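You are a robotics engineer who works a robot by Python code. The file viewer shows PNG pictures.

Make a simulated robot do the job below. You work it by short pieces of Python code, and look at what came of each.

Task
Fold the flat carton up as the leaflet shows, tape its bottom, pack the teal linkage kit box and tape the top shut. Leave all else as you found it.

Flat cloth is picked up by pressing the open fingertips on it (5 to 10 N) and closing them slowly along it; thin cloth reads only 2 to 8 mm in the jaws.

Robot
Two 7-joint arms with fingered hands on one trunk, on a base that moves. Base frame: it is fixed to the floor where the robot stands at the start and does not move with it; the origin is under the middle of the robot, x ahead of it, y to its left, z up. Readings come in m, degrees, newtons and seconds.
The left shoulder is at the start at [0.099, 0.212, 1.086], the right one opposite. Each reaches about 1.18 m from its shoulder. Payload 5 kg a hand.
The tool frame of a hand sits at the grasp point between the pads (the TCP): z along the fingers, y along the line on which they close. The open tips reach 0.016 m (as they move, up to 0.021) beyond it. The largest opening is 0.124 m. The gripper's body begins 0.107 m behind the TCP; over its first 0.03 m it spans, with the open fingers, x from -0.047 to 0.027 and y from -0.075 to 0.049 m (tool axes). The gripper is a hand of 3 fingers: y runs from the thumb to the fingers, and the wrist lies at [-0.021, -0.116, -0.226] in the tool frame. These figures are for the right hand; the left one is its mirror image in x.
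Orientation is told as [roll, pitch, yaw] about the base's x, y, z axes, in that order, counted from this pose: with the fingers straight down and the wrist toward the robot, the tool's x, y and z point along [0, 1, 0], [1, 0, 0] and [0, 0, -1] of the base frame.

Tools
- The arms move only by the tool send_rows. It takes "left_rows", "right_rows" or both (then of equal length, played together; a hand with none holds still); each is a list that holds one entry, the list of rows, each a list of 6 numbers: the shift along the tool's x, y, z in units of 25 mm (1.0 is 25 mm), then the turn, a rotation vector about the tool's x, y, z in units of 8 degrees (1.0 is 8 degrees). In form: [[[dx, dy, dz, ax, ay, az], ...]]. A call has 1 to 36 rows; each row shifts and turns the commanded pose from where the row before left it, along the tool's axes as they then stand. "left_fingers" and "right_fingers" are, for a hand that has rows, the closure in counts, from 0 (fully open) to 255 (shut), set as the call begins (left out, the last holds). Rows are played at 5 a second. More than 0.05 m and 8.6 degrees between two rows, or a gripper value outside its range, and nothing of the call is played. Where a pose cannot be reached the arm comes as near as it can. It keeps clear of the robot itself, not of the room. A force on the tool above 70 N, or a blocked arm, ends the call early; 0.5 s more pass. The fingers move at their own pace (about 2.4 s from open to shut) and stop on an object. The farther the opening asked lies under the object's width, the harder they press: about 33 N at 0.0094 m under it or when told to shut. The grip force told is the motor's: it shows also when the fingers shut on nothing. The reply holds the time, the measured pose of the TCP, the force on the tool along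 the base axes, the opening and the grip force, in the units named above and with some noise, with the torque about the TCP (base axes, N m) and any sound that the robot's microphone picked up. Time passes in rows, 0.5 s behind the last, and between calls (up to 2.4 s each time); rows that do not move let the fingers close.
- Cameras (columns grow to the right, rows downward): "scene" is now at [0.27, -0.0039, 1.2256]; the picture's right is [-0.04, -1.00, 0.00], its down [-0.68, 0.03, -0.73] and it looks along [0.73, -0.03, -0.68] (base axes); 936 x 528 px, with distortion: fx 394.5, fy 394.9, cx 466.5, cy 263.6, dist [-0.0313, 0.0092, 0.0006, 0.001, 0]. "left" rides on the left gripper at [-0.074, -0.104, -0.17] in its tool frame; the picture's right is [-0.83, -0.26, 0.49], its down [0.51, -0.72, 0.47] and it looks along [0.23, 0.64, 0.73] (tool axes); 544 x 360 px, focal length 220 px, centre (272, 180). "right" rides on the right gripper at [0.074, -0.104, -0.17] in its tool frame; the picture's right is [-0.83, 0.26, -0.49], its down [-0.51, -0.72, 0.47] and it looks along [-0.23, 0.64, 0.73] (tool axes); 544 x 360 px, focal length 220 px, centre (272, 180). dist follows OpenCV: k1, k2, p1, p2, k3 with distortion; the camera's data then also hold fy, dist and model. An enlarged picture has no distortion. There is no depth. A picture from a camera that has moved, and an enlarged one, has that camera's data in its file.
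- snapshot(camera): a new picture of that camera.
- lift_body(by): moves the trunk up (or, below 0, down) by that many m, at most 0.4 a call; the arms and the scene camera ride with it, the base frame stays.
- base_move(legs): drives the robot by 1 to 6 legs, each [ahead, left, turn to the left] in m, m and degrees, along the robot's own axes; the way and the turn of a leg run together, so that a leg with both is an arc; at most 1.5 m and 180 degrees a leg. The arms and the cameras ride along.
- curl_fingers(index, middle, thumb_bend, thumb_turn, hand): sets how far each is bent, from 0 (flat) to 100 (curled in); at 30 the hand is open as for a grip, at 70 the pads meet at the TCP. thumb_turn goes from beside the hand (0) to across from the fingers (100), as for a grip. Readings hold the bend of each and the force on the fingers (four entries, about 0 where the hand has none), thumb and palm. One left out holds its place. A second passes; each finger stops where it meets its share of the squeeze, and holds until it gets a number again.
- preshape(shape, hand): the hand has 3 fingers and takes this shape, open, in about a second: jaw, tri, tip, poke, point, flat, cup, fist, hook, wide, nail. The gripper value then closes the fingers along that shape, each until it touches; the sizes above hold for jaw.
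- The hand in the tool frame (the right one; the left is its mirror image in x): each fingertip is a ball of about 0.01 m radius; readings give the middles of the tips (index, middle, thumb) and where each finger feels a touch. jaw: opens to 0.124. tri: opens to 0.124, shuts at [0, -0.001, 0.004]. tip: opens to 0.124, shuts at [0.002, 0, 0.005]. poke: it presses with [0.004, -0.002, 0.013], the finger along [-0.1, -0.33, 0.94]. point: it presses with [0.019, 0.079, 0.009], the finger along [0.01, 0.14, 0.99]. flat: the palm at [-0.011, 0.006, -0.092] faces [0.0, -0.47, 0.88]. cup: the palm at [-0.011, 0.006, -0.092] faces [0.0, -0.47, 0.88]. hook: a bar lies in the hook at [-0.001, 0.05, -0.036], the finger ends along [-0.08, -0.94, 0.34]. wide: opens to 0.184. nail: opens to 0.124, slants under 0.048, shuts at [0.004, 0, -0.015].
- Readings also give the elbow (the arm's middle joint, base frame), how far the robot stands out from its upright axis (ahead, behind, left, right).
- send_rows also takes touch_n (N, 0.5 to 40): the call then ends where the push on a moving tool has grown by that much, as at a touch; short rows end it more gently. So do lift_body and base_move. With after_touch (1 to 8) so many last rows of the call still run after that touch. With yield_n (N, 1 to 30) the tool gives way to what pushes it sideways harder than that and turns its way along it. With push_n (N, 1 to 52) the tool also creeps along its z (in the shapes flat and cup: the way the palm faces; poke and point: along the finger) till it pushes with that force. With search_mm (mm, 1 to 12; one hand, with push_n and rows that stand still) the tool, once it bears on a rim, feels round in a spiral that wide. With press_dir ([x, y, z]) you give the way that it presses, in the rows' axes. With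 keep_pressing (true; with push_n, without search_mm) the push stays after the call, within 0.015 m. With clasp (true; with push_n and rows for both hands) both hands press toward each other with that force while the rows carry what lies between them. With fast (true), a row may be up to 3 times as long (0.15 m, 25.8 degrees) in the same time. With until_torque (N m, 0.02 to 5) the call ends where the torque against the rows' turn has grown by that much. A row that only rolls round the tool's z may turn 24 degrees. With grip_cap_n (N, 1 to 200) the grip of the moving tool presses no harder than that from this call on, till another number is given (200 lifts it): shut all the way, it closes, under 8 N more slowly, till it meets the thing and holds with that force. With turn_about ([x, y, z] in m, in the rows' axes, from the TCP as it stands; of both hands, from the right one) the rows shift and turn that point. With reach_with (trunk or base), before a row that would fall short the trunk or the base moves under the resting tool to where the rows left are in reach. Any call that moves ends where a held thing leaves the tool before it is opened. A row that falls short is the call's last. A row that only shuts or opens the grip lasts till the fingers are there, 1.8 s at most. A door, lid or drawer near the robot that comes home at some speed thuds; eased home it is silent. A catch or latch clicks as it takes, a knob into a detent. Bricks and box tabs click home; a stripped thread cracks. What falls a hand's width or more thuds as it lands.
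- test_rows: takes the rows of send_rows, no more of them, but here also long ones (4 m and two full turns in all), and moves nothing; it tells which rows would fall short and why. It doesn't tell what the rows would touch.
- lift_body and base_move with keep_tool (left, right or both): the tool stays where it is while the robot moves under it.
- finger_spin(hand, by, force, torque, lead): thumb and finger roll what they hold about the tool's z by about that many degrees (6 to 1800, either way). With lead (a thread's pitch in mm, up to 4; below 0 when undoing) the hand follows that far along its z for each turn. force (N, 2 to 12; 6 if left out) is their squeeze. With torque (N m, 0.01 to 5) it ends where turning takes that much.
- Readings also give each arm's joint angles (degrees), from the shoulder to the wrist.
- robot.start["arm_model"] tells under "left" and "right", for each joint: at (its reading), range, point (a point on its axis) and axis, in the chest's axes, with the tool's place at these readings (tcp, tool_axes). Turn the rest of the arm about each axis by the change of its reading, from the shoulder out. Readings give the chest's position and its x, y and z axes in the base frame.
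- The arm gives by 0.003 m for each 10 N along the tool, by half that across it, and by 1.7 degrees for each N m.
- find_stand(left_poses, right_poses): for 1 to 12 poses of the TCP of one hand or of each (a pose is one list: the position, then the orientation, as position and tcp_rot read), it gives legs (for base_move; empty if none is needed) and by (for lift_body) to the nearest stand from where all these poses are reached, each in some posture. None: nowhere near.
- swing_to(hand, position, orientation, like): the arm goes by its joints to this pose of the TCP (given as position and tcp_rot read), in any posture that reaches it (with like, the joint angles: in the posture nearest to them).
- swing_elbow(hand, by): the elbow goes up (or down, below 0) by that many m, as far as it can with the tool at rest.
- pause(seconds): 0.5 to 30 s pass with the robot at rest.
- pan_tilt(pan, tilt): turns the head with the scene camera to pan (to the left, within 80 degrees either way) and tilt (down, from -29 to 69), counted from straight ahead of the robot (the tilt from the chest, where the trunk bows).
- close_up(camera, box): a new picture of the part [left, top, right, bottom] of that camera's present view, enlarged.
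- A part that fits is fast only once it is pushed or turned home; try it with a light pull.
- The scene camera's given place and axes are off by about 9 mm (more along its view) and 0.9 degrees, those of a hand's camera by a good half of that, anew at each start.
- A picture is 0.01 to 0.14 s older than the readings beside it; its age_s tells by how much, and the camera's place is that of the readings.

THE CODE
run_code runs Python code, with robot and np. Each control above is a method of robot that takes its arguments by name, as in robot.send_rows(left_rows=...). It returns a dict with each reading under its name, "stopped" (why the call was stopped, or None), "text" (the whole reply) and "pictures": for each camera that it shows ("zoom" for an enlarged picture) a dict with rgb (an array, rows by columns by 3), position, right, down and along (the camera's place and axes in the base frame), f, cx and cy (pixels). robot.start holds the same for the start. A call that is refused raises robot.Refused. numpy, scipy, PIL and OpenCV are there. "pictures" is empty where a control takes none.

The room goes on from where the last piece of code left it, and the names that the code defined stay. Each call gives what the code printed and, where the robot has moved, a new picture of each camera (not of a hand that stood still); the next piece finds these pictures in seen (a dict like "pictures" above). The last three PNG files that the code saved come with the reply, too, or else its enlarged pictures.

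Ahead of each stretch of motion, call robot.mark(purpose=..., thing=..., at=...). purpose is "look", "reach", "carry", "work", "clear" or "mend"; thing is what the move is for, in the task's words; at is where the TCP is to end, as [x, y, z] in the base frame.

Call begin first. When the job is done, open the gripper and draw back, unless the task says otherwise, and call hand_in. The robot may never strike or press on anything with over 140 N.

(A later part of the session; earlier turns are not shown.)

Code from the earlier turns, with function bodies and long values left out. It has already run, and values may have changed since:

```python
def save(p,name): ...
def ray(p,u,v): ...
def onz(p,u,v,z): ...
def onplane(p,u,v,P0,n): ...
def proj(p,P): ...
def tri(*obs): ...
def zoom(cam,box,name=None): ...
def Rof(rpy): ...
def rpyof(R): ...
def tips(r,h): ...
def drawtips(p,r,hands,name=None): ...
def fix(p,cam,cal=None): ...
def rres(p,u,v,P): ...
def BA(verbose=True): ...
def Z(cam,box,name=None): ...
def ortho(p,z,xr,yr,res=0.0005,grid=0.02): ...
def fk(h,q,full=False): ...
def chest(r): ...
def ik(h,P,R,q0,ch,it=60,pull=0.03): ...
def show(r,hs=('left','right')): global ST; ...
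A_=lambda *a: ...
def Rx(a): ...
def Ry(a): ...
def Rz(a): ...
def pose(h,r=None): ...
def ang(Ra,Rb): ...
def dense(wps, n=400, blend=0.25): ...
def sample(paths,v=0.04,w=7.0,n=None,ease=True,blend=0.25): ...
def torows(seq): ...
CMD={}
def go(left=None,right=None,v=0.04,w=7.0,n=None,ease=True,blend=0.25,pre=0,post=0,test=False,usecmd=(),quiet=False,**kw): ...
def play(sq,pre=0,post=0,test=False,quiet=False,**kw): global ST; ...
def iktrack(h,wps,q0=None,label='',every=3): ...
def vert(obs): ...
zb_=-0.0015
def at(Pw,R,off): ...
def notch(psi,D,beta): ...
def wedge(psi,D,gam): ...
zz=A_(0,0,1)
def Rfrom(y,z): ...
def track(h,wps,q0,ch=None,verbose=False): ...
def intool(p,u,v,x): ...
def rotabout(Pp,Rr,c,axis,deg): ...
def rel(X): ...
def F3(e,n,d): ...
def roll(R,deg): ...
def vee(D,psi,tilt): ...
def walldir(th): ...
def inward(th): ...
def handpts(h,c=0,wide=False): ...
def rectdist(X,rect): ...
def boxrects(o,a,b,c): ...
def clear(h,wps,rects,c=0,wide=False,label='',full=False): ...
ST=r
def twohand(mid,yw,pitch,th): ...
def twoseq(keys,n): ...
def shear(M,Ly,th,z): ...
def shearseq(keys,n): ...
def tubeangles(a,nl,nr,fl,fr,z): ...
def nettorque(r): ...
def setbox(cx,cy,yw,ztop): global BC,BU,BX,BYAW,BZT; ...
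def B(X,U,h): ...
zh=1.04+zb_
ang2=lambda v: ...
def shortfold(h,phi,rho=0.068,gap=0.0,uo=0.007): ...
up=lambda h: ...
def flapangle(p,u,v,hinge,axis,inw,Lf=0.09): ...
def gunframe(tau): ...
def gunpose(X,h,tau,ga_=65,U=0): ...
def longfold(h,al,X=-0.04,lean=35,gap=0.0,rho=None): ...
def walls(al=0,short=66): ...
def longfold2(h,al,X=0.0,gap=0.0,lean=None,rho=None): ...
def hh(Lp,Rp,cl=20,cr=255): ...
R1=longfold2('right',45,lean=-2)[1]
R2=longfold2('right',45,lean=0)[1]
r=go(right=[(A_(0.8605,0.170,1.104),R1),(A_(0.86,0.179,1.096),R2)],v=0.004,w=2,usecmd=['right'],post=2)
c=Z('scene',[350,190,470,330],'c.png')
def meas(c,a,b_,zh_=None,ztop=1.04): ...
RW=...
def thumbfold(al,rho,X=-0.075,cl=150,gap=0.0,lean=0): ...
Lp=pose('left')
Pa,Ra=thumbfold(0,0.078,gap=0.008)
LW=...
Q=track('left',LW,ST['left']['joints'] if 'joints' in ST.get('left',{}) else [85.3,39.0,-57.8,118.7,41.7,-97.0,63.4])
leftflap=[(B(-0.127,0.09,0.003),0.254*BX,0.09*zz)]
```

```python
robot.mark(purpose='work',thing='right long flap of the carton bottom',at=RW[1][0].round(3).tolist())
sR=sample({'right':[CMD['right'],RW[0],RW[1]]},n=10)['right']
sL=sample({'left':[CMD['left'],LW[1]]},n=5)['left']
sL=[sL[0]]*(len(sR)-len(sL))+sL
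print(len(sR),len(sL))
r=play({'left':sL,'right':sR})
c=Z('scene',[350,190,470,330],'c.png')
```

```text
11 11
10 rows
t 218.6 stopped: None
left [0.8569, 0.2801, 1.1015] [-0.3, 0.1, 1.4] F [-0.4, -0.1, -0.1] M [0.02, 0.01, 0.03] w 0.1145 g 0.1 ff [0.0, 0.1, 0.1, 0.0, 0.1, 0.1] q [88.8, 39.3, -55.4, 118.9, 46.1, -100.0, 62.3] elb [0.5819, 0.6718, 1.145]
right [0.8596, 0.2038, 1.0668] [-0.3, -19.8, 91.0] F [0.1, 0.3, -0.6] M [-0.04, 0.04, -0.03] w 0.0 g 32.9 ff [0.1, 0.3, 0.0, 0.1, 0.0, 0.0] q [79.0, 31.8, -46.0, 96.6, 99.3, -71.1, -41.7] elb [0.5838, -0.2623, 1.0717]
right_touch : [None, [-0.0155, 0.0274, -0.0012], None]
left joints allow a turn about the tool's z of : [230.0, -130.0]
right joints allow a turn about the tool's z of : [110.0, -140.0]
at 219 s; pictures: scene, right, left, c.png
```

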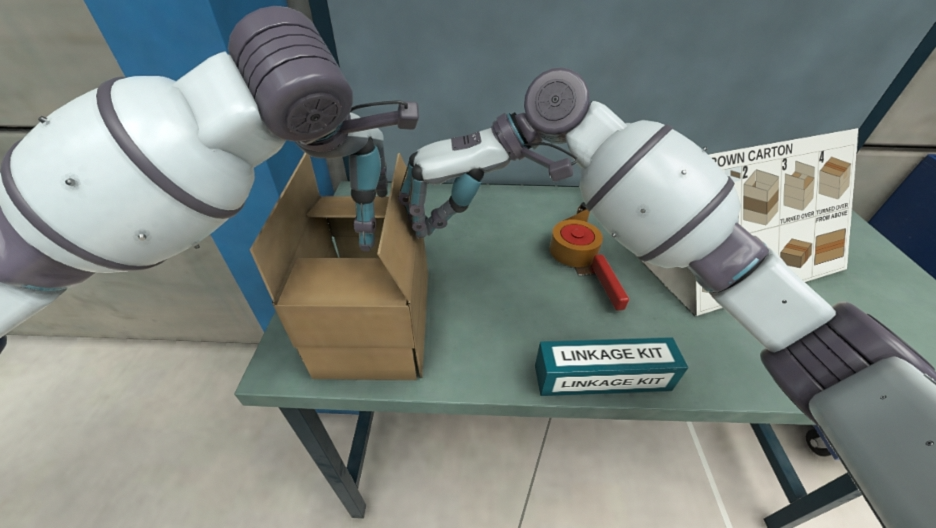

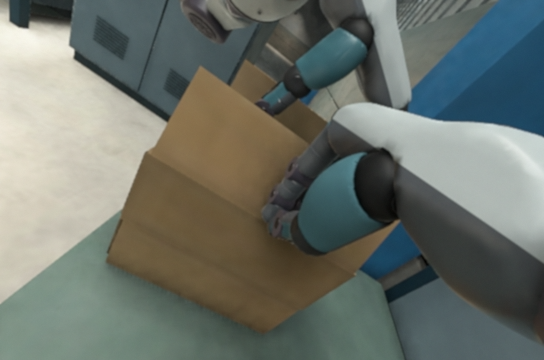

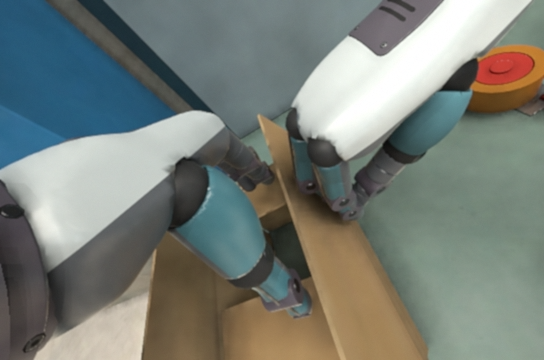

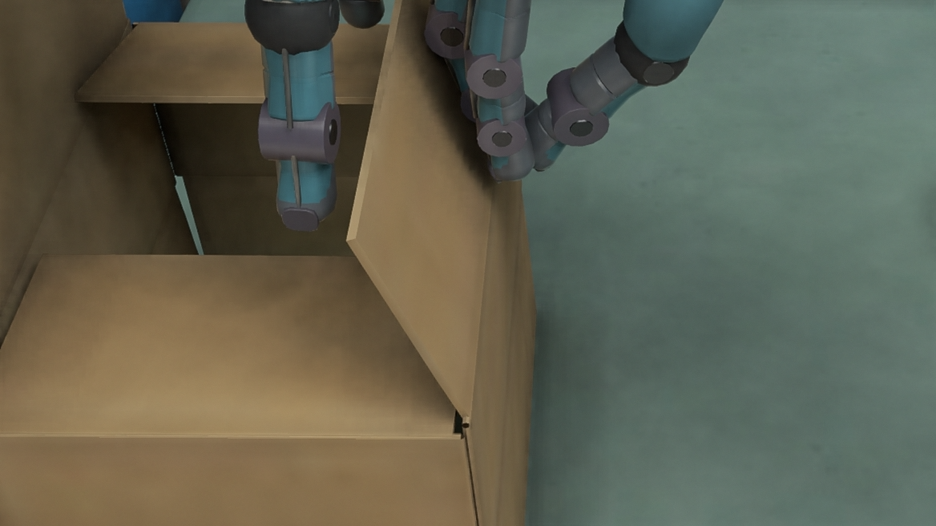

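```python
c=Z('scene',[240,140,460,400],'c.png')
d=Z('scene',[250,170,430,320],'d.png')
```

```text
at 219 s; pictures: c.png, d.png
```

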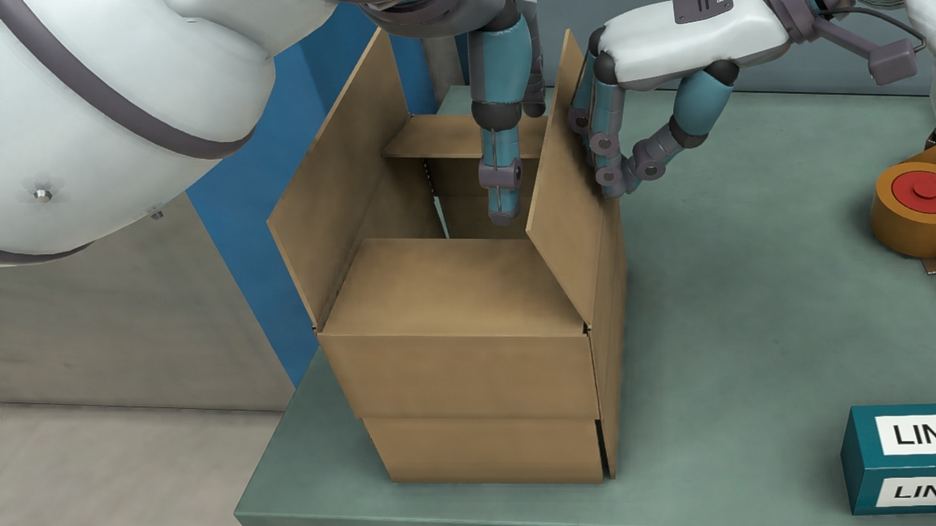

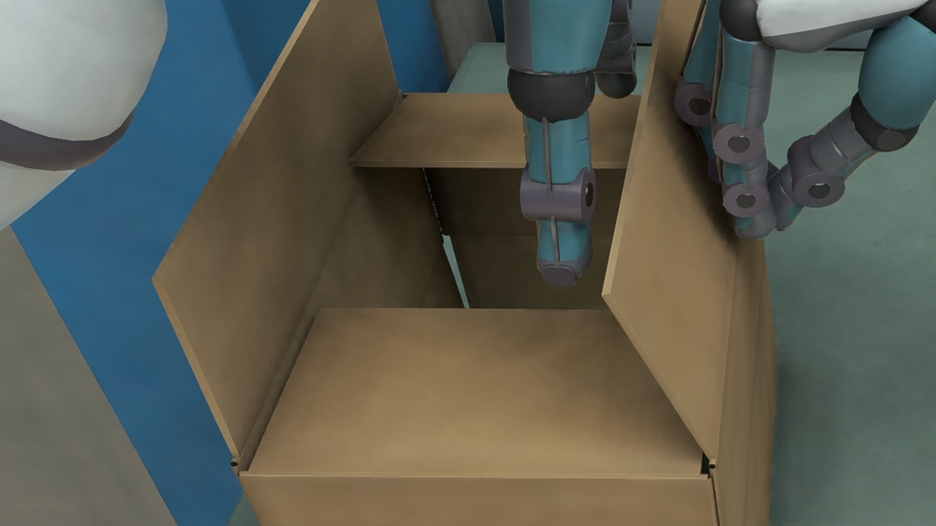

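```python
meas(d,(238,474),(716,477))
print('right',flapangle(d,606,295,B(0,-0.09,0.0015),BX,BU))
print('left',flapangle(d,155,279,B(0,0.09,0.0015),BX,-BU))
print('near',flapangle(d,450,308,B(-0.13,0,-0.0015),BU,BX,0.088))
print('far',flapangle(d,450,163,B(0.13,0,-0.0015),BU,-BX,0.088))
for P in [B(0.13,0.09,0),B(-0.127,0.09,0.093),B(0.127,0.09,0.093)]: print(proj(d,P+A_(0,0,zb_)),proj(c,P+A_(0,0,zb_)))
print(onz(d,402,96,zh),B(0.13,0.09,0))
print(onz(c,392,483,0.8485),onz(c,603,484,0.8485))
print(tips(ST,'left'),tips(ST,'right'))
```

```text
w 0.184 yaw -2.7 cen [0.8573 0.3072 1.0385]
  cand 18.5  cand 125.0
right (np.float64(1.3571339439844884e-05), np.float64(125.0))
  cand -2.0  cand -1.5
left (np.float64(0.00023952809263916655), np.float64(-1.5))
  cand -2.0  cand -1.5  cand 86.0
near (np.float64(3.0466712147140276e-05), np.float64(86.0))
  cand 77.0
far (np.float64(2.3489269901884023e-05), np.float64(77.0))
[421.9595  96.5362] [422.0727 116.5821]
[159.644  284.0675] [271.0194 224.5713]
[374.5087 -65.2015] [394.7484  23.4461]
[0.9922 0.4016 1.0385] [0.9914 0.391  1.04  ]
[0.7317 0.4045 0.8485] [0.7236 0.2287 0.8485]
[[0.9189 0.2737 1.0949]
 [0.9236 0.2979 1.0966]
 [0.7886 0.2778 1.0981]] [[0.8508 0.2094 1.0631]
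 [0.8745 0.2062 1.0659]
 [0.8607 0.1998 1.0634]]
at 219 s; pictures: none, as the robot has not moved
```

```python
setbox(0.857,0.3105,-1.0,1.04)
RLh=Rfrom(BX,-zz)
LP=(B(0,0.042,-0.006),RLh)
RP=[longfold2('right',18.5,lean=0,rho=0.068,gap=0.004),longfold2('right',28,lean=0,rho=0.064,gap=-0.007),longfold2('right',39,lean=0,rho=0.057,gap=-0.014),longfold2('right',56,lean=0,rho=0.048,gap=-0.012),longfold2('right',72,lean=5,rho=0.044,gap=-0.009),longfold2('right',90,lean=12,rho=0.042,gap=-0.006)]
for P,R in RP: print(P.round(4),hh(LP,(P,R),cl=0)[0])
LW=[(B(0,0.03,0.052),RLh),(B(0,0.042,0.03),RLh),LP]
leftflap=[(B(-0.127,0.09,0.003),0.254*BX,0.09*zz)]
clear('left',[pose('left')]+LW,leftflap,c=0,full=True)
f=np.radians(18.5);rightflap=[(B(-0.127,-0.09,0.003),0.254*BX,0.09*(np.cos(f)*zz+np.sin(f)*BU))]
RW=[(A_(0.858,0.199,1.09),longfold2('right',20,lean=10)[1]),RP[0]]
clear('right',[pose('right')]+RW,rightflap,c=255,full=True)
```

```text
[0.855  0.1981 1.1222] 0.0687
[0.8555 0.2231 1.1141] 0.0453
[0.8558 0.2414 1.0994] 0.0273
[0.856  0.2525 1.0814] 0.0199
[0.8561 0.2597 1.0648] 0.0192
[0.8562 0.2625 1.0542] 0.0257
 89(6) 76(6) 63(6) 51(6) 38(6) 27(7) 20(7) 20(7) 10(14) 3(14)
 -9(6) -5(7) -4(7) -2(7) 3(2) 8(1)
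at 219 s; pictures: none, as the robot has not moved
```

```python
LP=(B(0,0.038,-0.006),RLh)
LW=[(B(0,0.028,0.052),RLh),(B(0,0.038,0.03),RLh),LP]
RW=[(A_(0.857,0.192,1.088),longfold2('right',20,lean=11)[1]),(RP[0][0]+A_(0,-0.002,0),RP[0][1])]
robot.mark(purpose='mend',thing='short flaps and right long flap of the carton bottom',at=LP[0].round(3).tolist())
r=go(left=LW,right=RW,v=0.014,w=5,left_fingers=0,post=2)
d=Z('scene',[250,170,430,320],'d.png')
```

```text
13 rows
t 221.7 stopped: None
left [0.8582, 0.3469, 1.0333] [-0.3, -0.2, -0.9] F [-0.6, -0.2, 3.9] M [0.04, 0.13, 0.0] w 0.1216 g 0.0 ff [0.1, 1.8, 0.1, 0.0, 3.0, 0.0] q [81.0, 48.3, -54.3, 120.0, 44.6, -89.3, 56.7] elb [0.5205, 0.7301, 1.1227]
right [0.8543, 0.1943, 1.1223] [0.2, -0.2, 88.8] F [-0.1, 0.3, 0.6] M [0.01, -0.02, -0.02] w 0.0 g 32.9 ff [0.1, 0.1, 0.1, 0.0, 0.0, 0.0] q [92.6, 29.2, -53.3, 96.5, 92.0, -84.5, -27.6] elb [0.633, -0.2409, 1.1537]
left_mean force : [0.31, -0.14, 5.24]
left_touch : [None, [0.0094, 0.0745, 0.016], [-0.0043, -0.0821, 0.0085]]
right_mean force : [0.08, 0.03, 0.23]
left joints allow a turn about the tool's z of : [220.0, -60.0]
right joints allow a turn about the tool's z of : [210.0, -140.0]
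at 222 s; pictures: scene, right, left, d.png
```

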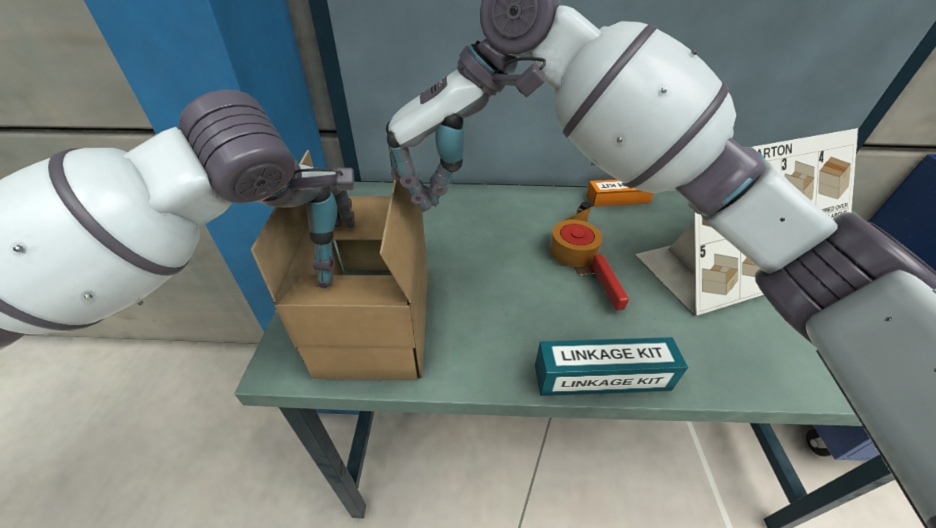

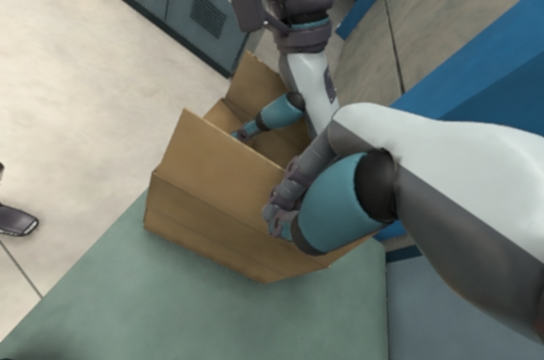

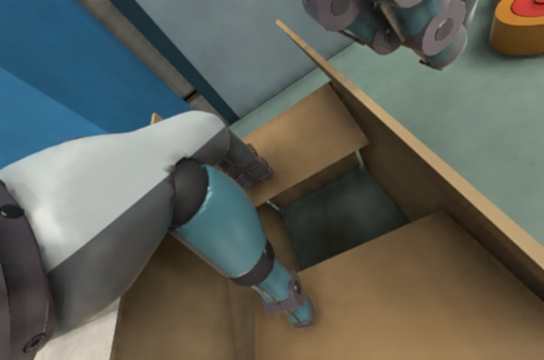

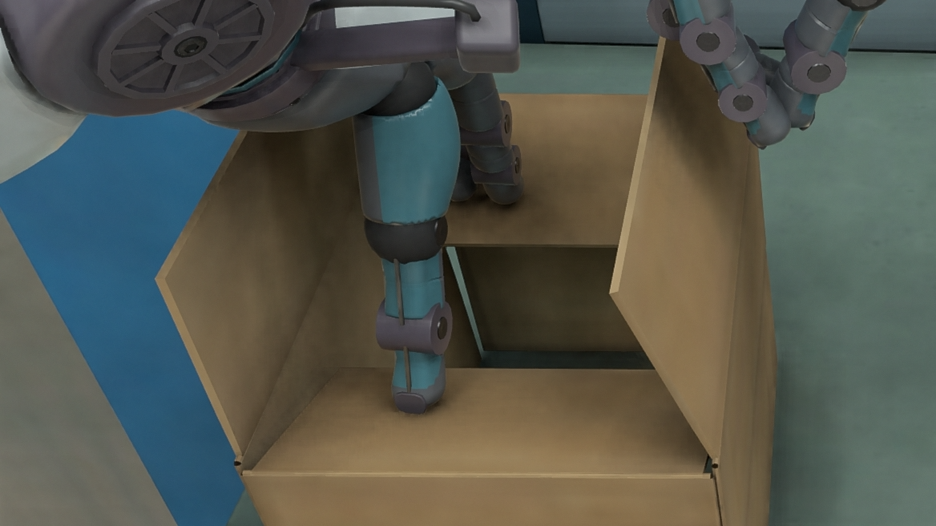

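```python
robot.mark(purpose='work',thing='right long flap of the carton bottom',at=RP[3][0].round(3).tolist())
r=go(right=RP[1:4],v=0.007,w=4,post=2,usecmd=['right'])
show(r,['left'])
d=Z('scene',[250,170,430,320],'d.png')
```

```text
15 rows
t 225.4 stopped: None
right [0.8554, 0.2512, 1.0865] [0.0, -0.4, 88.9] F [-0.1, -2.4, 8.4] M [0.02, 0.01, 0.01] w 0.0 g 32.9 ff [0.0, 0.0, 0.0, 0.1, 0.1, 0.0] q [91.3, 24.5, -56.6, 94.6, 88.0, -80.9, -26.3] elb [0.6451, -0.2007, 1.1376]
left_mean force : [-0.56, 1.17, 4.83]
left_touch : [None, [0.0098, 0.075, 0.0162], [-0.0063, -0.0816, 0.0108]]
right_mean force : [0.33, -2.44, 8.3]
right joints allow a turn about the tool's z of : [80.0, -150.0]
t 225.4 stopped: None
left [0.8573, 0.3487, 1.0342] [-0.4, 0.0, -0.9] F [-0.4, 0.3, 4.8] M [0.03, 0.17, -0.03] w 0.1135 g 0.0 ff [0.0, 1.9, 0.1, 0.0, 3.0, 0.1] q [80.9, 48.3, -54.3, 119.9, 44.7, -89.3, 56.6] elb [0.5199, 0.7302, 1.1235]
left_mean force : [-0.56, 1.17, 4.83]
left_touch : [None, [0.0098, 0.075, 0.0162], [-0.0063, -0.0816, 0.0108]]
right_mean force : [0.33, -2.44, 8.3]
right joints allow a turn about the tool's z of : [80.0, -150.0]
at 225 s; pictures: scene, right, left, d.png
```

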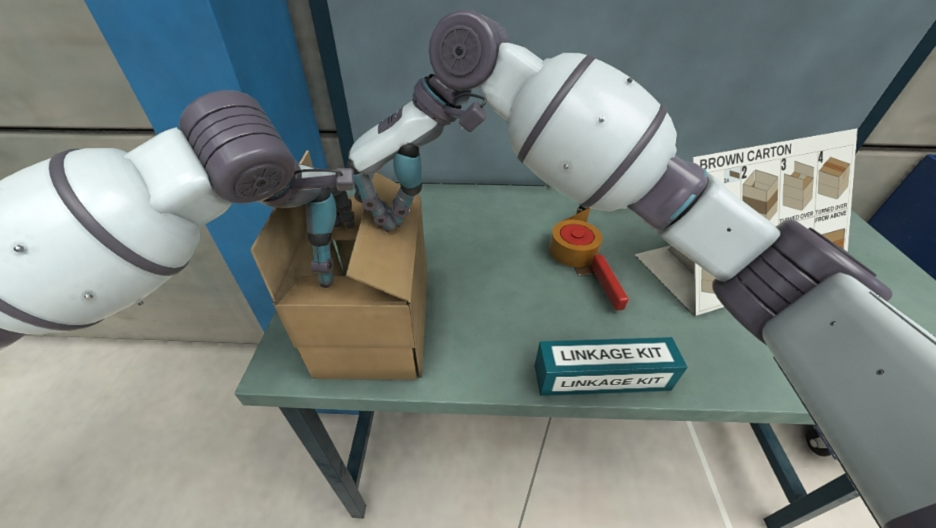

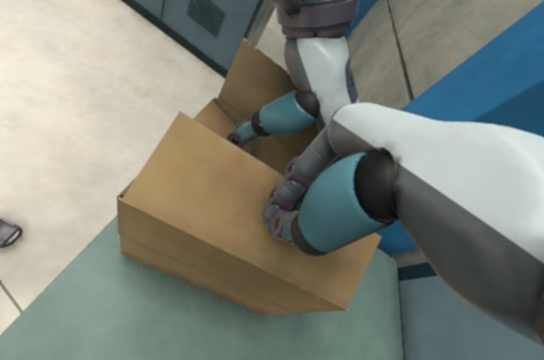

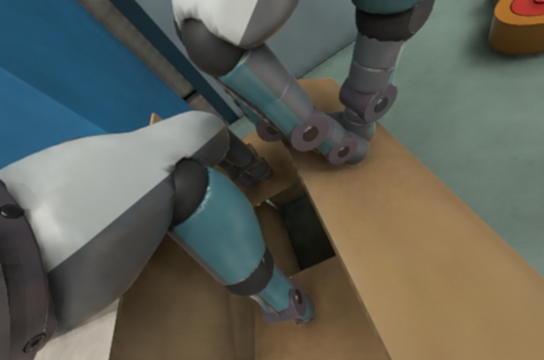

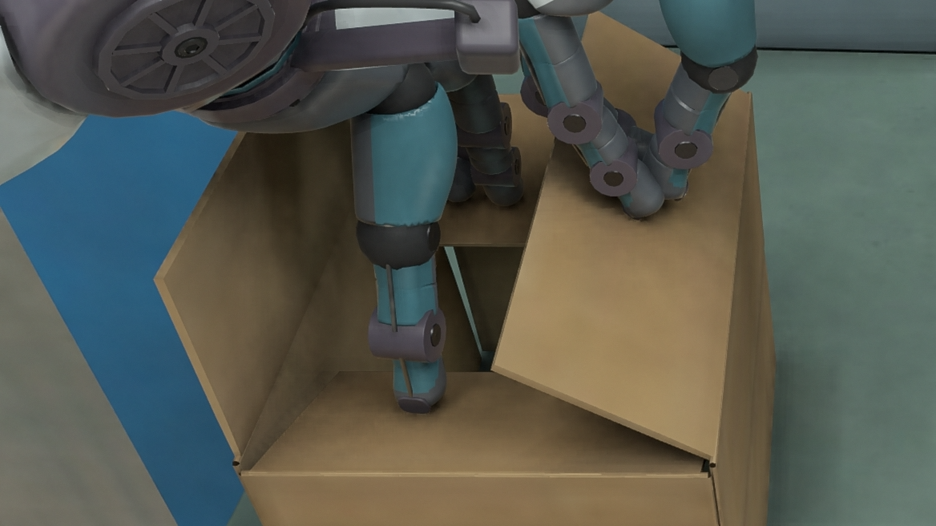

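```python
RP[4]=longfold2('right',75,lean=4,rho=0.045,gap=-0.005);RP[5]=longfold2('right',90,lean=12,rho=0.043,gap=-0.006)
robot.mark(purpose='work',thing='right long flap of the carton bottom',at=RP[5][0].round(3).tolist())
r=go(right=RP[4:],v=0.007,w=4,post=2,usecmd=['right'])
show(r,['left']);print(tips(r,'right'))
d=Z('scene',[250,170,430,320],'d.png')
```

```text
9 rows
t 227.9 stopped: None
right [0.8553, 0.2603, 1.0603] [0.4, -11.9, 89.0] F [0.7, -3.8, 10.6] M [-0.1, 0.02, 0.03] w 0.0 g 32.6 ff [0.0, 0.0, 0.0, 0.0, 0.1, 0.0] q [83.7, 26.2, -52.2, 95.8, 90.5, -72.5, -32.0] elb [0.6178, -0.2164, 1.0888]
left_mean force : [0.29, 1.26, 4.21]
left_touch : [None, [0.0103, 0.0747, 0.0157], [-0.0047, -0.0767, 0.0136]]
right_mean force : [0.38, -3.59, 10.65]
right joints allow a turn about the tool's z of : [100.0, -150.0]
t 227.9 stopped: None
left [0.8577, 0.3488, 1.0344] [-0.2, -0.1, -0.9] F [0.6, 1.6, 4.6] M [0.02, 0.03, -0.03] w 0.1128 g 0.0 ff [0.0, 1.9, 0.0, 0.1, 2.0, 0.1] q [80.9, 48.3, -54.4, 120.0, 44.5, -89.2, 56.7] elb [0.519, 0.7289, 1.1219]
left_mean force : [0.29, 1.26, 4.21]
left_touch : [None, [0.0103, 0.0747, 0.0157], [-0.0047, -0.0767, 0.0136]]
right_mean force : [0.38, -3.59, 10.65]
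right joints allow a turn about the tool's z of : [100.0, -150.0]
[[0.8465 0.2658 1.057 ]
 [0.8704 0.2611 1.0575]
 [0.8558 0.2556 1.0582]]
at 228 s; pictures: scene, right, d.png
```

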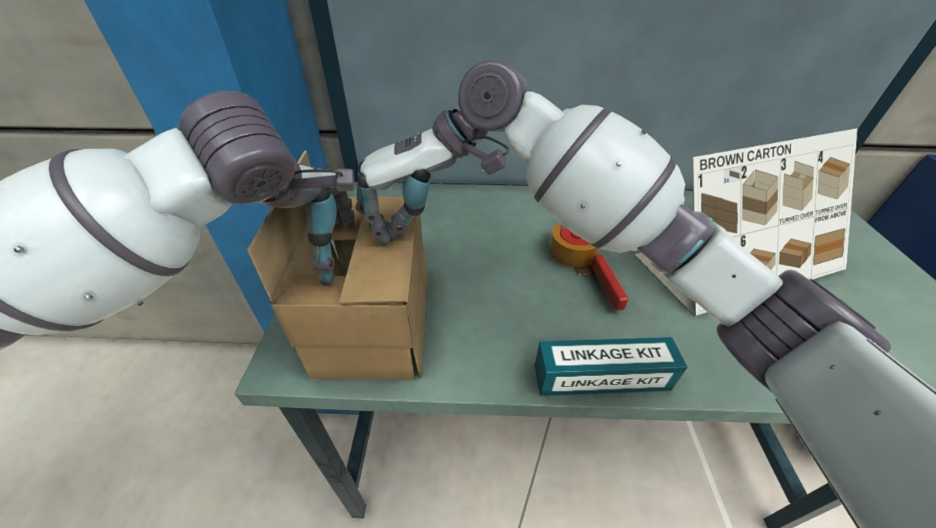

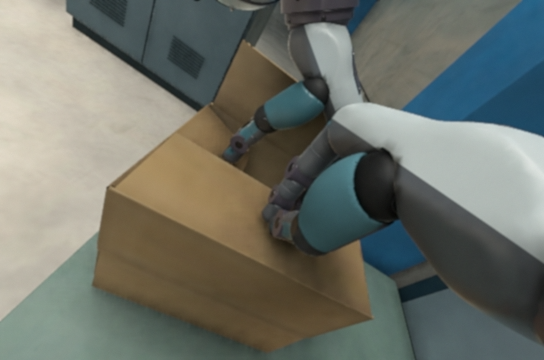

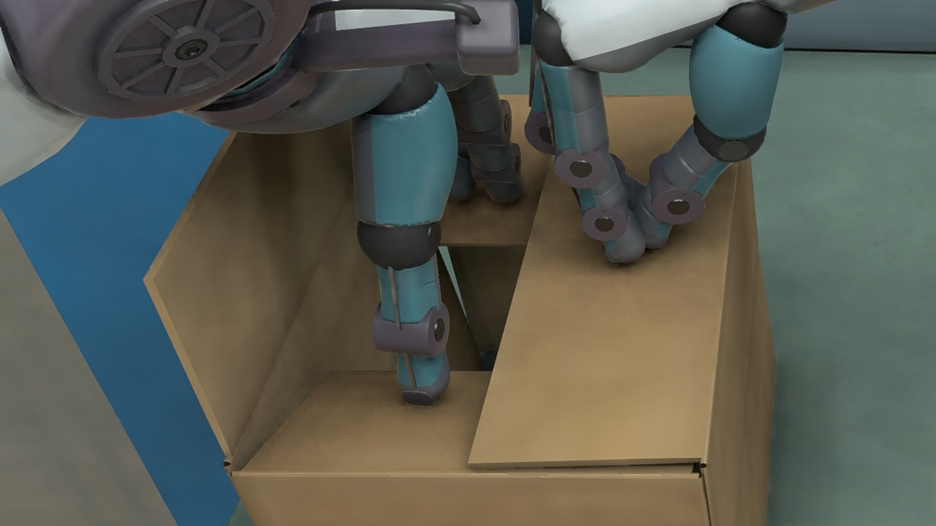

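```python
meas(d,(231,474),(707,475))
print(onz(d,748,97,zh+0.003),B(0.13,-0.09,0),onz(d,469,465,zh+0.004))
setbox(0.857,0.3135,-1.0,1.04)
TF=[thumbfold(0,0.079,gap=0.007),thumbfold(15,0.076,gap=-0.003),thumbfold(30,0.071,gap=-0.005),thumbfold(50,0.064,gap=-0.005),thumbfold(70,0.058,gap=-0.005),thumbfold(90,0.054,gap=-0.005)]
Lp=pose('left');Rp=pose('right');Pa,Ra=TF[0]
LW=[(Lp[0]+A_(0,0.002,0.06),Rof([0,0,-3])),(A_(0.835,0.362,1.155),Rof([0,0,-25])),(A_(Pa[0]+0.005,Pa[1],1.165),Rof([0,0,-80])),TF[0]]
leftflap=[(B(-0.127,0.09,0.003),0.254*BX,0.09*zz)]
clear('left',[Lp]+LW,leftflap,c=0,full=True);clear('left',[Lp]+LW,leftflap,c=150,full=True)
print([hh(p,Rp,cl=100)[0] for p in sample({'left':[Lp]+LW})['left']])
print([hh(p,Rp,cl=150)[0] for p in TF]);print([p[0].round(3) for p in TF])
go(left=LW,v=0.025,test=True)
```

```text
w 0.1836 yaw -2.4 cen [0.8576 0.3108 1.0385]
[0.9813 0.2193 1.0415] [0.9837 0.2155 1.04  ] [0.7275 0.3158 1.0425]
 9(14) 16(14) 26(14) 27(7) 28(6) 32(6) 27(10) 20(10) 15(10) 13(10) 12(10) 11(10) 12(10) 14(10) 18(10) 22(10) 26(10) 30(10) 34(10) 38(10) 42(10) 45(10) 47(10) 49(10) 49(10) 46(10) 43(10) 39(11)
 9(14) 16(14) 26(14) 26(7) 26(7) 29(5) 29(5) 28(10) 25(10) 24(10) 22(10) 19(10) 18(10) 16(10) 15(10) 15(10) 16(10) 16(10) 18(10) 19(10) 20(10) 21(10) 22(10) 23(10) 23(10) 15(10) 8(10) 7(10)
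[np.float64(0.0233), np.float64(0.0273), np.float64(0.0328), np.float64(0.0262), np.float64(0.0262), np.float64(0.0261), np.float64(0.0233), np.float64(0.0203), np.float64(0.0206), np.float64(0.0198), np.float64(0.0207), np.float64(0.0246), np.float64(0.0308), np.float64(0.0329), np.float64(0.035), np.float64(0.0362), np.float64(0.0378), np.float64(0.0371)]
[np.float64(0.04), np.float64(0.0257), np.float64(0.0245), np.float64(0.0236), np.float64(0.0128), np.float64(0.0072)]
[array([0.783, 0.387, 1.125]), array([0.783, 0.357, 1.122]), array([0.782, 0.339, 1.111]), array([0.782, 0.324, 1.092]), array([0.782, 0.316, 1.072]), array([0.782, 0.315, 1.052])]
18 rows: every row is in reach
left fingertips at the last pose, as now bent (base frame): [[0.773, 0.318, 1.117], [0.798, 0.314, 1.117], [0.784, 0.453, 1.119]]
at 230 s; pictures: scene
```

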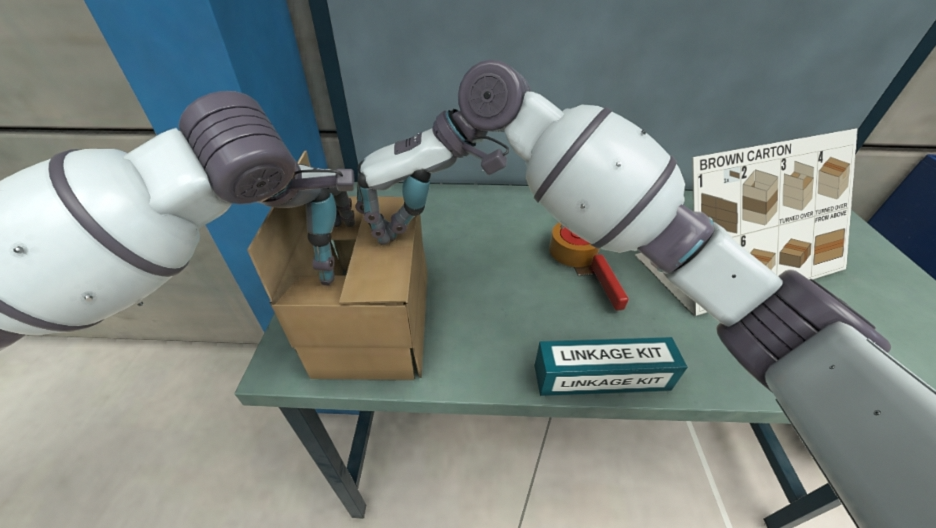

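```python
TF=[thumbfold(a,r_,X=-0.08,gap=g) for a,r_,g in [(0,0.079,0.007),(15,0.076,-0.003),(30,0.071,-0.005),(50,0.064,-0.005),(70,0.058,-0.005),(90,0.054,-0.005)]]
Pa,Ra=TF[0]
LW=[(Lp[0]+A_(0,0.002,0.06),Rof([0,0,-3])),(A_(0.833,0.362,1.157),Rof([0,0,-25])),(A_(Pa[0]+0.005,Pa[1],1.165),Rof([0,0,-80])),TF[0]]
robot.mark(purpose='reach',thing='left long flap of the carton bottom',at=Pa.round(3).tolist())
r=go(left=LW,right=[(CMD['right'][0]+A_(0,-0.002,-0.003),CMD['right'][1])],usecmd=['right'],v=0.025,left_fingers=150,post=1)
print(tips(r,'left'))
d=Z('scene',[250,170,430,320],'d.png')
```

```text
19 rows
t 235.1 stopped: None
left [0.7798, 0.3861, 1.1236] [0.2, -0.3, -91.2] F [1.3, -0.3, 0.4] M [-0.02, 0.01, -0.01] w 0.0504 g 0.0 ff [0.1, 0.0, 0.1, 0.1, 0.0, 0.0] q [83.1, 53.2, -42.2, 108.4, 105.1, -88.8, -40.1] elb [0.4962, 0.7597, 1.152]
right [0.8558, 0.2599, 1.059] [0.0, -12.1, 89.0] F [1.5, -1.6, 15.9] M [-0.05, 0.01, 0.03] w 0.0 g 33.2 ff [0.0, 0.0, 0.0, 0.0, 0.0, 0.2] q [84.0, 26.7, -52.6, 96.2, 90.9, -71.7, -32.1] elb [0.6148, -0.2227, 1.0895]
left joints allow a turn about the tool's z of : [140.0, -210.0]
right joints allow a turn about the tool's z of : [180.0, -150.0]
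[[0.7708 0.3513 1.1185]
 [0.7955 0.3503 1.1195]
 [0.7805 0.4221 1.1196]]
at 235 s; pictures: scene, left, d.png
```

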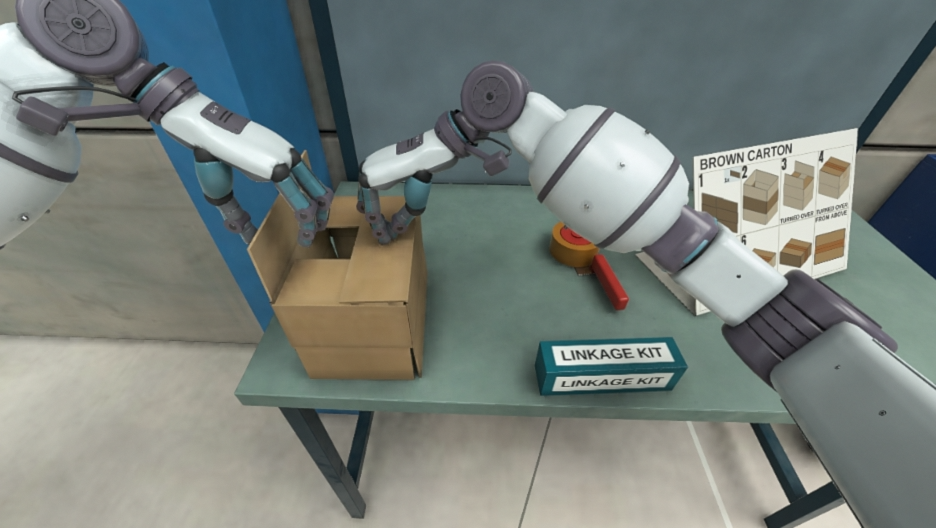

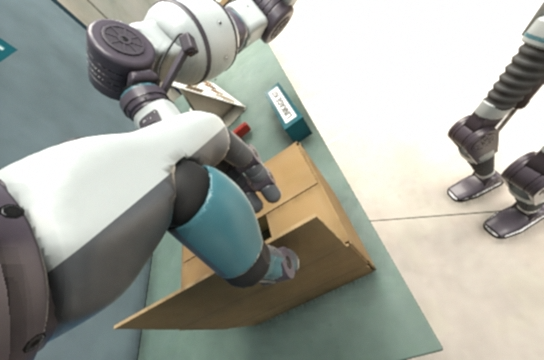

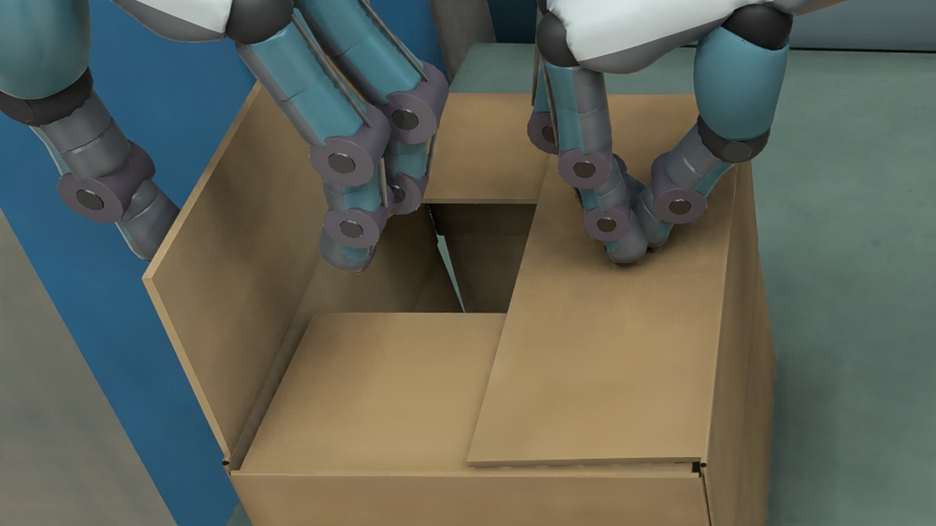

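```python
robot.mark(purpose='work',thing='left long flap of the carton bottom',at=TF[-1][0].round(3).tolist())
r=go(left=TF[1:4],usecmd=['left'],v=0.008,post=2)
show(r,['right']);print(tips(r,'left'))
d=Z('scene',[250,170,430,320],'d.png')
```

```text
14 rows
t 238.3 stopped: None
left [0.777, 0.3243, 1.0912] [0.3, 0.0, -91.2] F [1.0, 0.9, 5.2] M [0.13, -0.01, -0.03] w 0.0506 g 0.1 ff [0.0, 0.0, 0.0, 0.1, 4.7, 0.0] q [82.1, 48.1, -45.1, 110.5, 99.6, -85.8, -35.5] elb [0.5263, 0.7308, 1.1288]
left_mean force : [1.01, 1.92, 5.46]
left_touch : [None, None, [0.0001, -0.03, 0.0107]]
right_mean force : [1.97, -3.8, 16.16]
left joints allow a turn about the tool's z of : [150.0, -190.0]
t 238.3 stopped: None
right [0.8559, 0.258, 1.0584] [0.0, -12.0, 89.0] F [2.6, -3.6, 15.1] M [-0.09, 0.0, 0.0] w 0.0 g 33.2 ff [0.0, 0.0, 0.0, 0.0, 0.0, 0.0] q [84.0, 26.8, -52.6, 96.2, 90.9, -71.8, -32.1] elb [0.6148, -0.2227, 1.0895]
left_mean force : [1.01, 1.92, 5.46]
left_touch : [None, None, [0.0001, -0.03, 0.0107]]
right_mean force : [1.97, -3.8, 16.16]
left joints allow a turn about the tool's z of : [150.0, -190.0]
[[0.768  0.2895 1.0859]
 [0.7927 0.2886 1.087 ]
 [0.7776 0.3597 1.087 ]]
at 238 s; pictures: scene, left, d.png
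```

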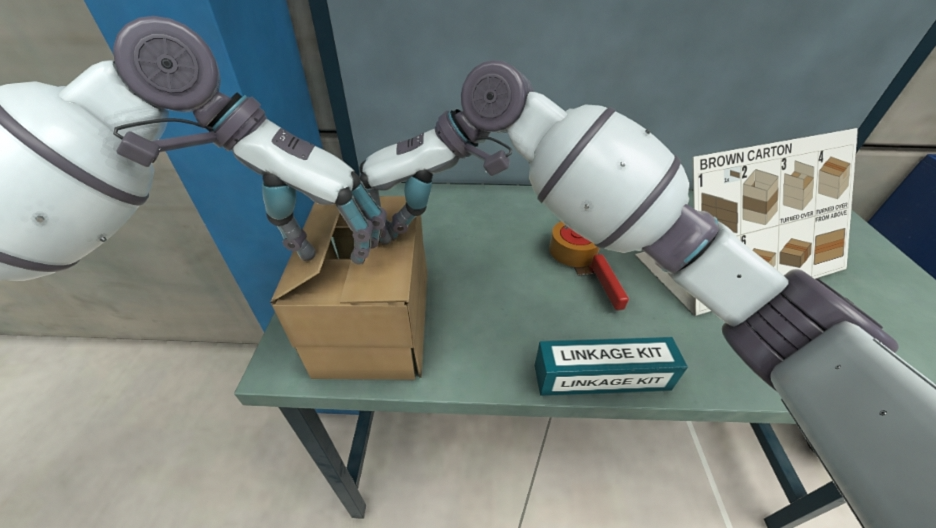

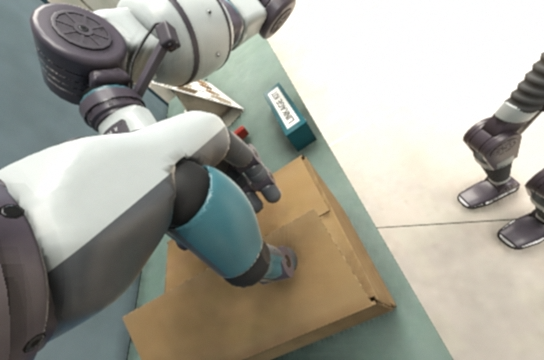

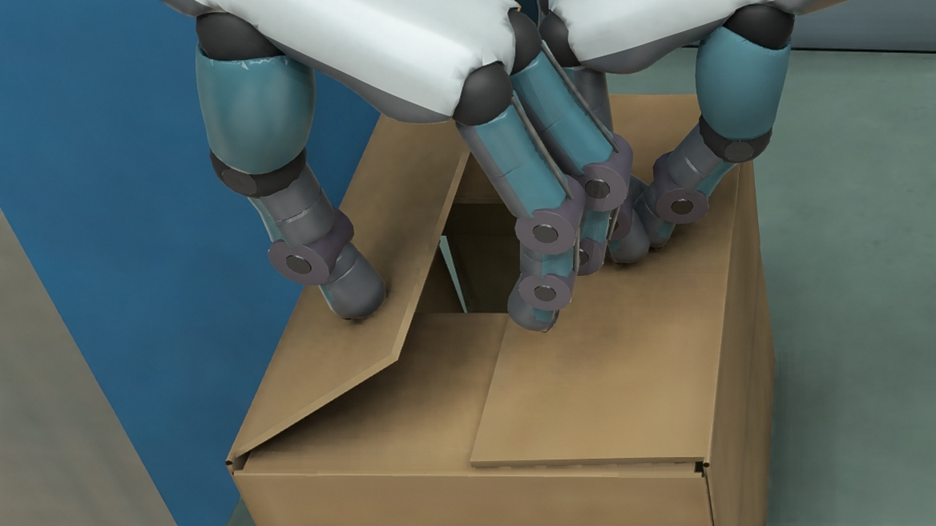

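```python
TF[-1]=(TF[-1][0]+A_(0,0,0.002),TF[-1][1])
r=go(left=TF[4:],usecmd=['left'],v=0.008,post=2)
show(r,['right']);print(tips(r,'left'))
d=Z('scene',[250,170,430,320],'d.png')
```

```text
9 rows
t 240.5 stopped: None
left [0.7776, 0.3137, 1.0598] [0.2, -0.2, -91.1] F [3.1, -0.2, 16.1] M [0.27, 0.06, 0.11] w 0.0499 g 0.0 ff [4.7, 0.1, 0.0, 0.1, 11.5, 0.0] q [79.6, 47.5, -46.2, 110.7, 97.1, -83.8, -36.3] elb [0.5235, 0.7264, 1.1156]
left_mean force : [1.43, -0.52, 15.85]
left_touch : [[-0.014, 0.0355, 0.0156], None, [-0.0059, -0.0421, 0.016]]
right_mean force : [3.16, -1.17, 15.19]
left joints allow a turn about the tool's z of : [150.0, -180.0]
t 240.5 stopped: None
right [0.8558, 0.2597, 1.0587] [0.0, -12.3, 89.1] F [2.6, -0.7, 15.3] M [-0.05, -0.02, 0.0] w 0.0 g 33.2 ff [0.0, 0.0, 0.0, 0.1, 0.1, 0.0] q [83.9, 26.7, -52.6, 96.2, 90.9, -71.7, -32.2] elb [0.6148, -0.2227, 1.0895]
left_mean force : [1.43, -0.52, 15.85]
left_touch : [[-0.014, 0.0355, 0.0156], None, [-0.0059, -0.0421, 0.016]]
right_mean force : [3.16, -1.17, 15.19]
left joints allow a turn about the tool's z of : [150.0, -180.0]
[[0.7692 0.2803 1.055 ]
 [0.7933 0.278  1.0557]
 [0.7773 0.35   1.0563]]
at 241 s; pictures: scene, left, d.png
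```

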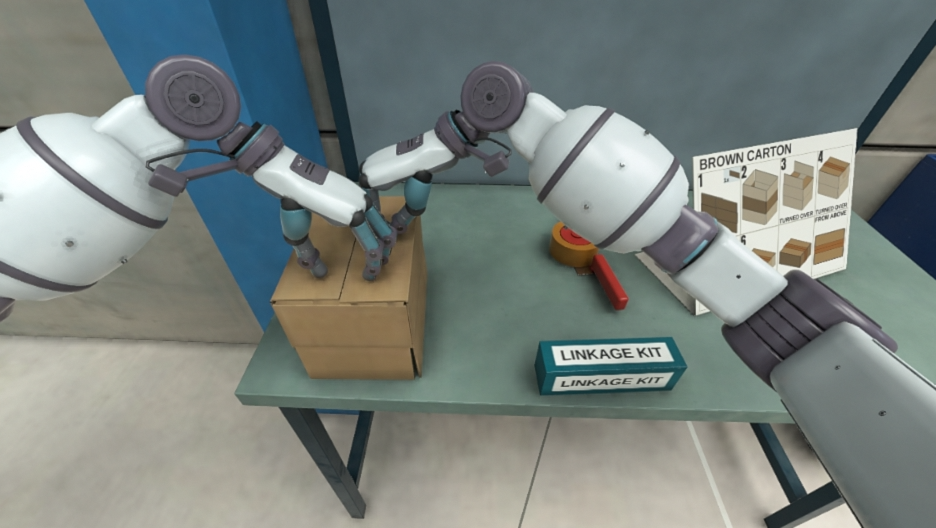

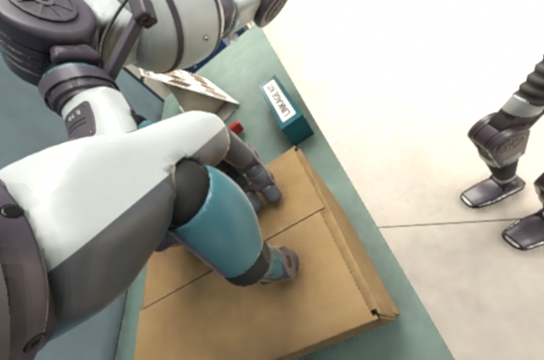

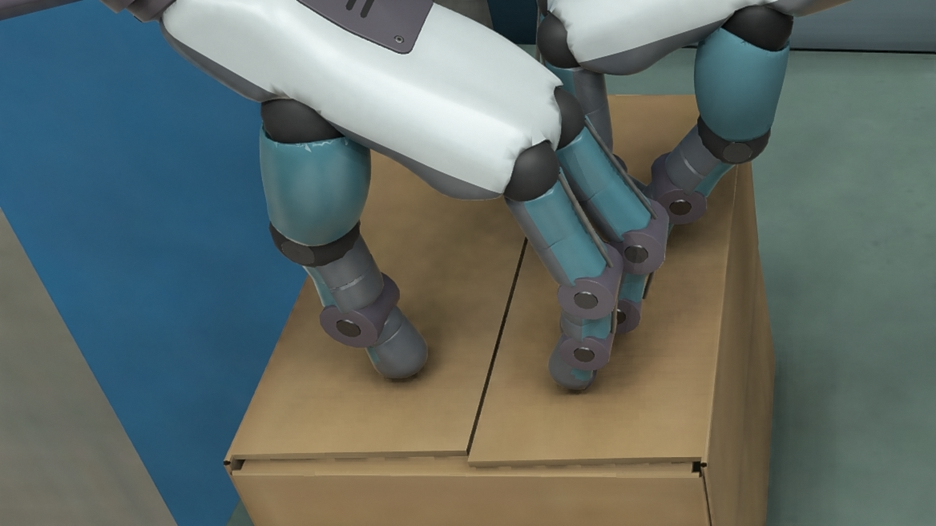

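```python
robot.mark(purpose='work',thing='square the carton bottom',at=CMD['left'][0].round(3).tolist())
piv=tips(ST,'left')[0]
P,R=CMD['left'];Rr=Rz(6.5)
r=go(left=[(piv+Rr@(P-piv)+A_(0,0,-0.001),Rr@R)],usecmd=['left'],n=4,post=2)
show(r,['right']);print(tips(r,'left'))
d=Z('scene',[250,170,430,320],'d.png')
```

```text
6 rows
t 242.2 stopped: None
left [0.7739, 0.3129, 1.0595] [0.1, 0.2, -85.0] F [3.4, 1.4, 19.6] M [0.13, 0.13, -0.27] w 0.052 g 0.1 ff [8.8, 0.0, 0.0, 0.0, 10.3, 0.0] q [79.4, 49.3, -46.7, 113.2, 94.7, -80.9, -29.9] elb [0.5088, 0.7375, 1.1203]
left_mean force : [3.19, 1.03, 19.08]
left_touch : [[-0.0139, 0.0364, 0.0152], None, [-0.0035, -0.0413, 0.0163]]
right_mean force : [2.73, -1.53, 15.01]
left joints allow a turn about the tool's z of : [160.0, -180.0]
t 242.2 stopped: None
right [0.8558, 0.2596, 1.0587] [0.0, -12.2, 89.0] F [3.5, -0.5, 15.2] M [-0.06, 0.01, 0.02] w 0.0 g 32.8 ff [0.0, 0.1, 0.0, 0.0, 0.1, 0.0] q [84.0, 26.8, -52.6, 96.2, 90.9, -71.7, -32.2] elb [0.6148, -0.2227, 1.0895]
left_mean force : [3.19, 1.03, 19.08]
left_touch : [[-0.0139, 0.0364, 0.0152], None, [-0.0035, -0.0413, 0.0163]]
right_mean force : [2.73, -1.53, 15.01]
left joints allow a turn about the tool's z of : [160.0, -180.0]
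[[0.7684 0.2773 1.0544]
 [0.7933 0.2791 1.0551]
 [0.7721 0.3498 1.0552]]
at 242 s; pictures: scene, left, d.png
```

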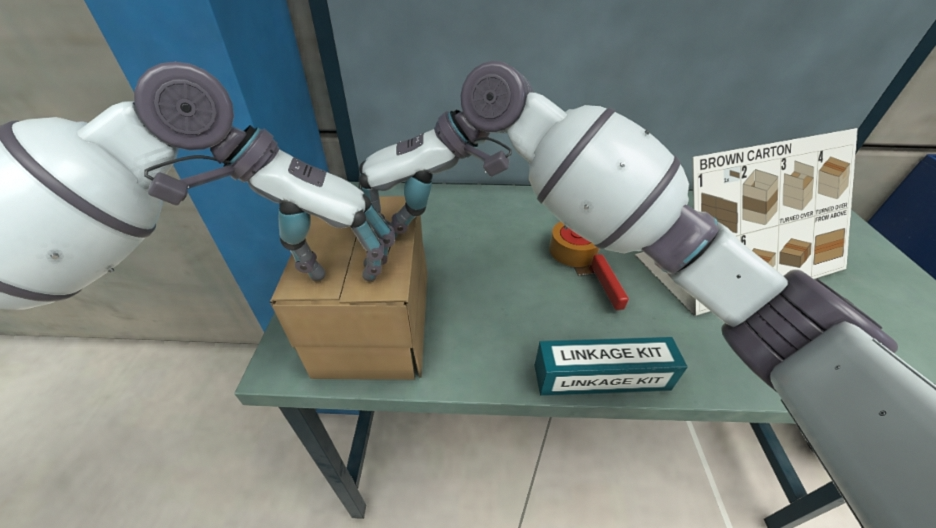

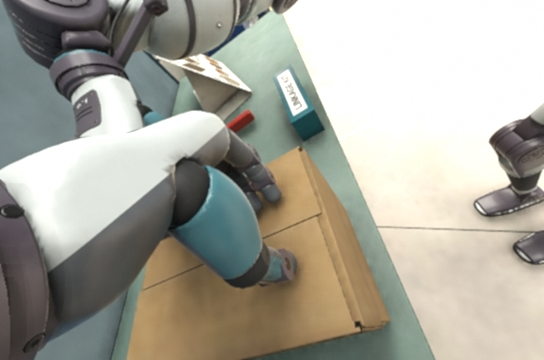

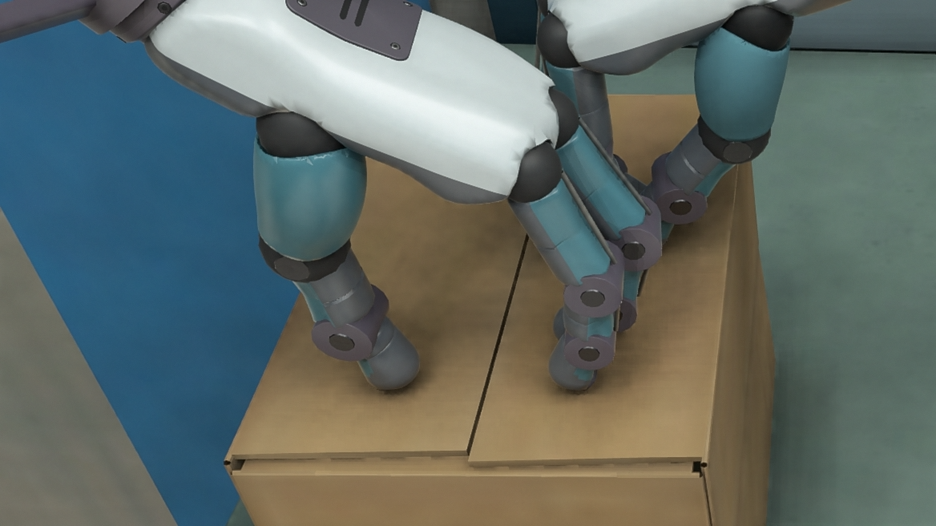

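```python
e=Z('scene',[265,265,420,350],'e.png')
f_=Z('left',[270,130,410,345],'f.png')
g_=Z('left',[110,200,270,360],'g.png')
```

```text
at 242 s; pictures: e.png, f.png, g.png
```

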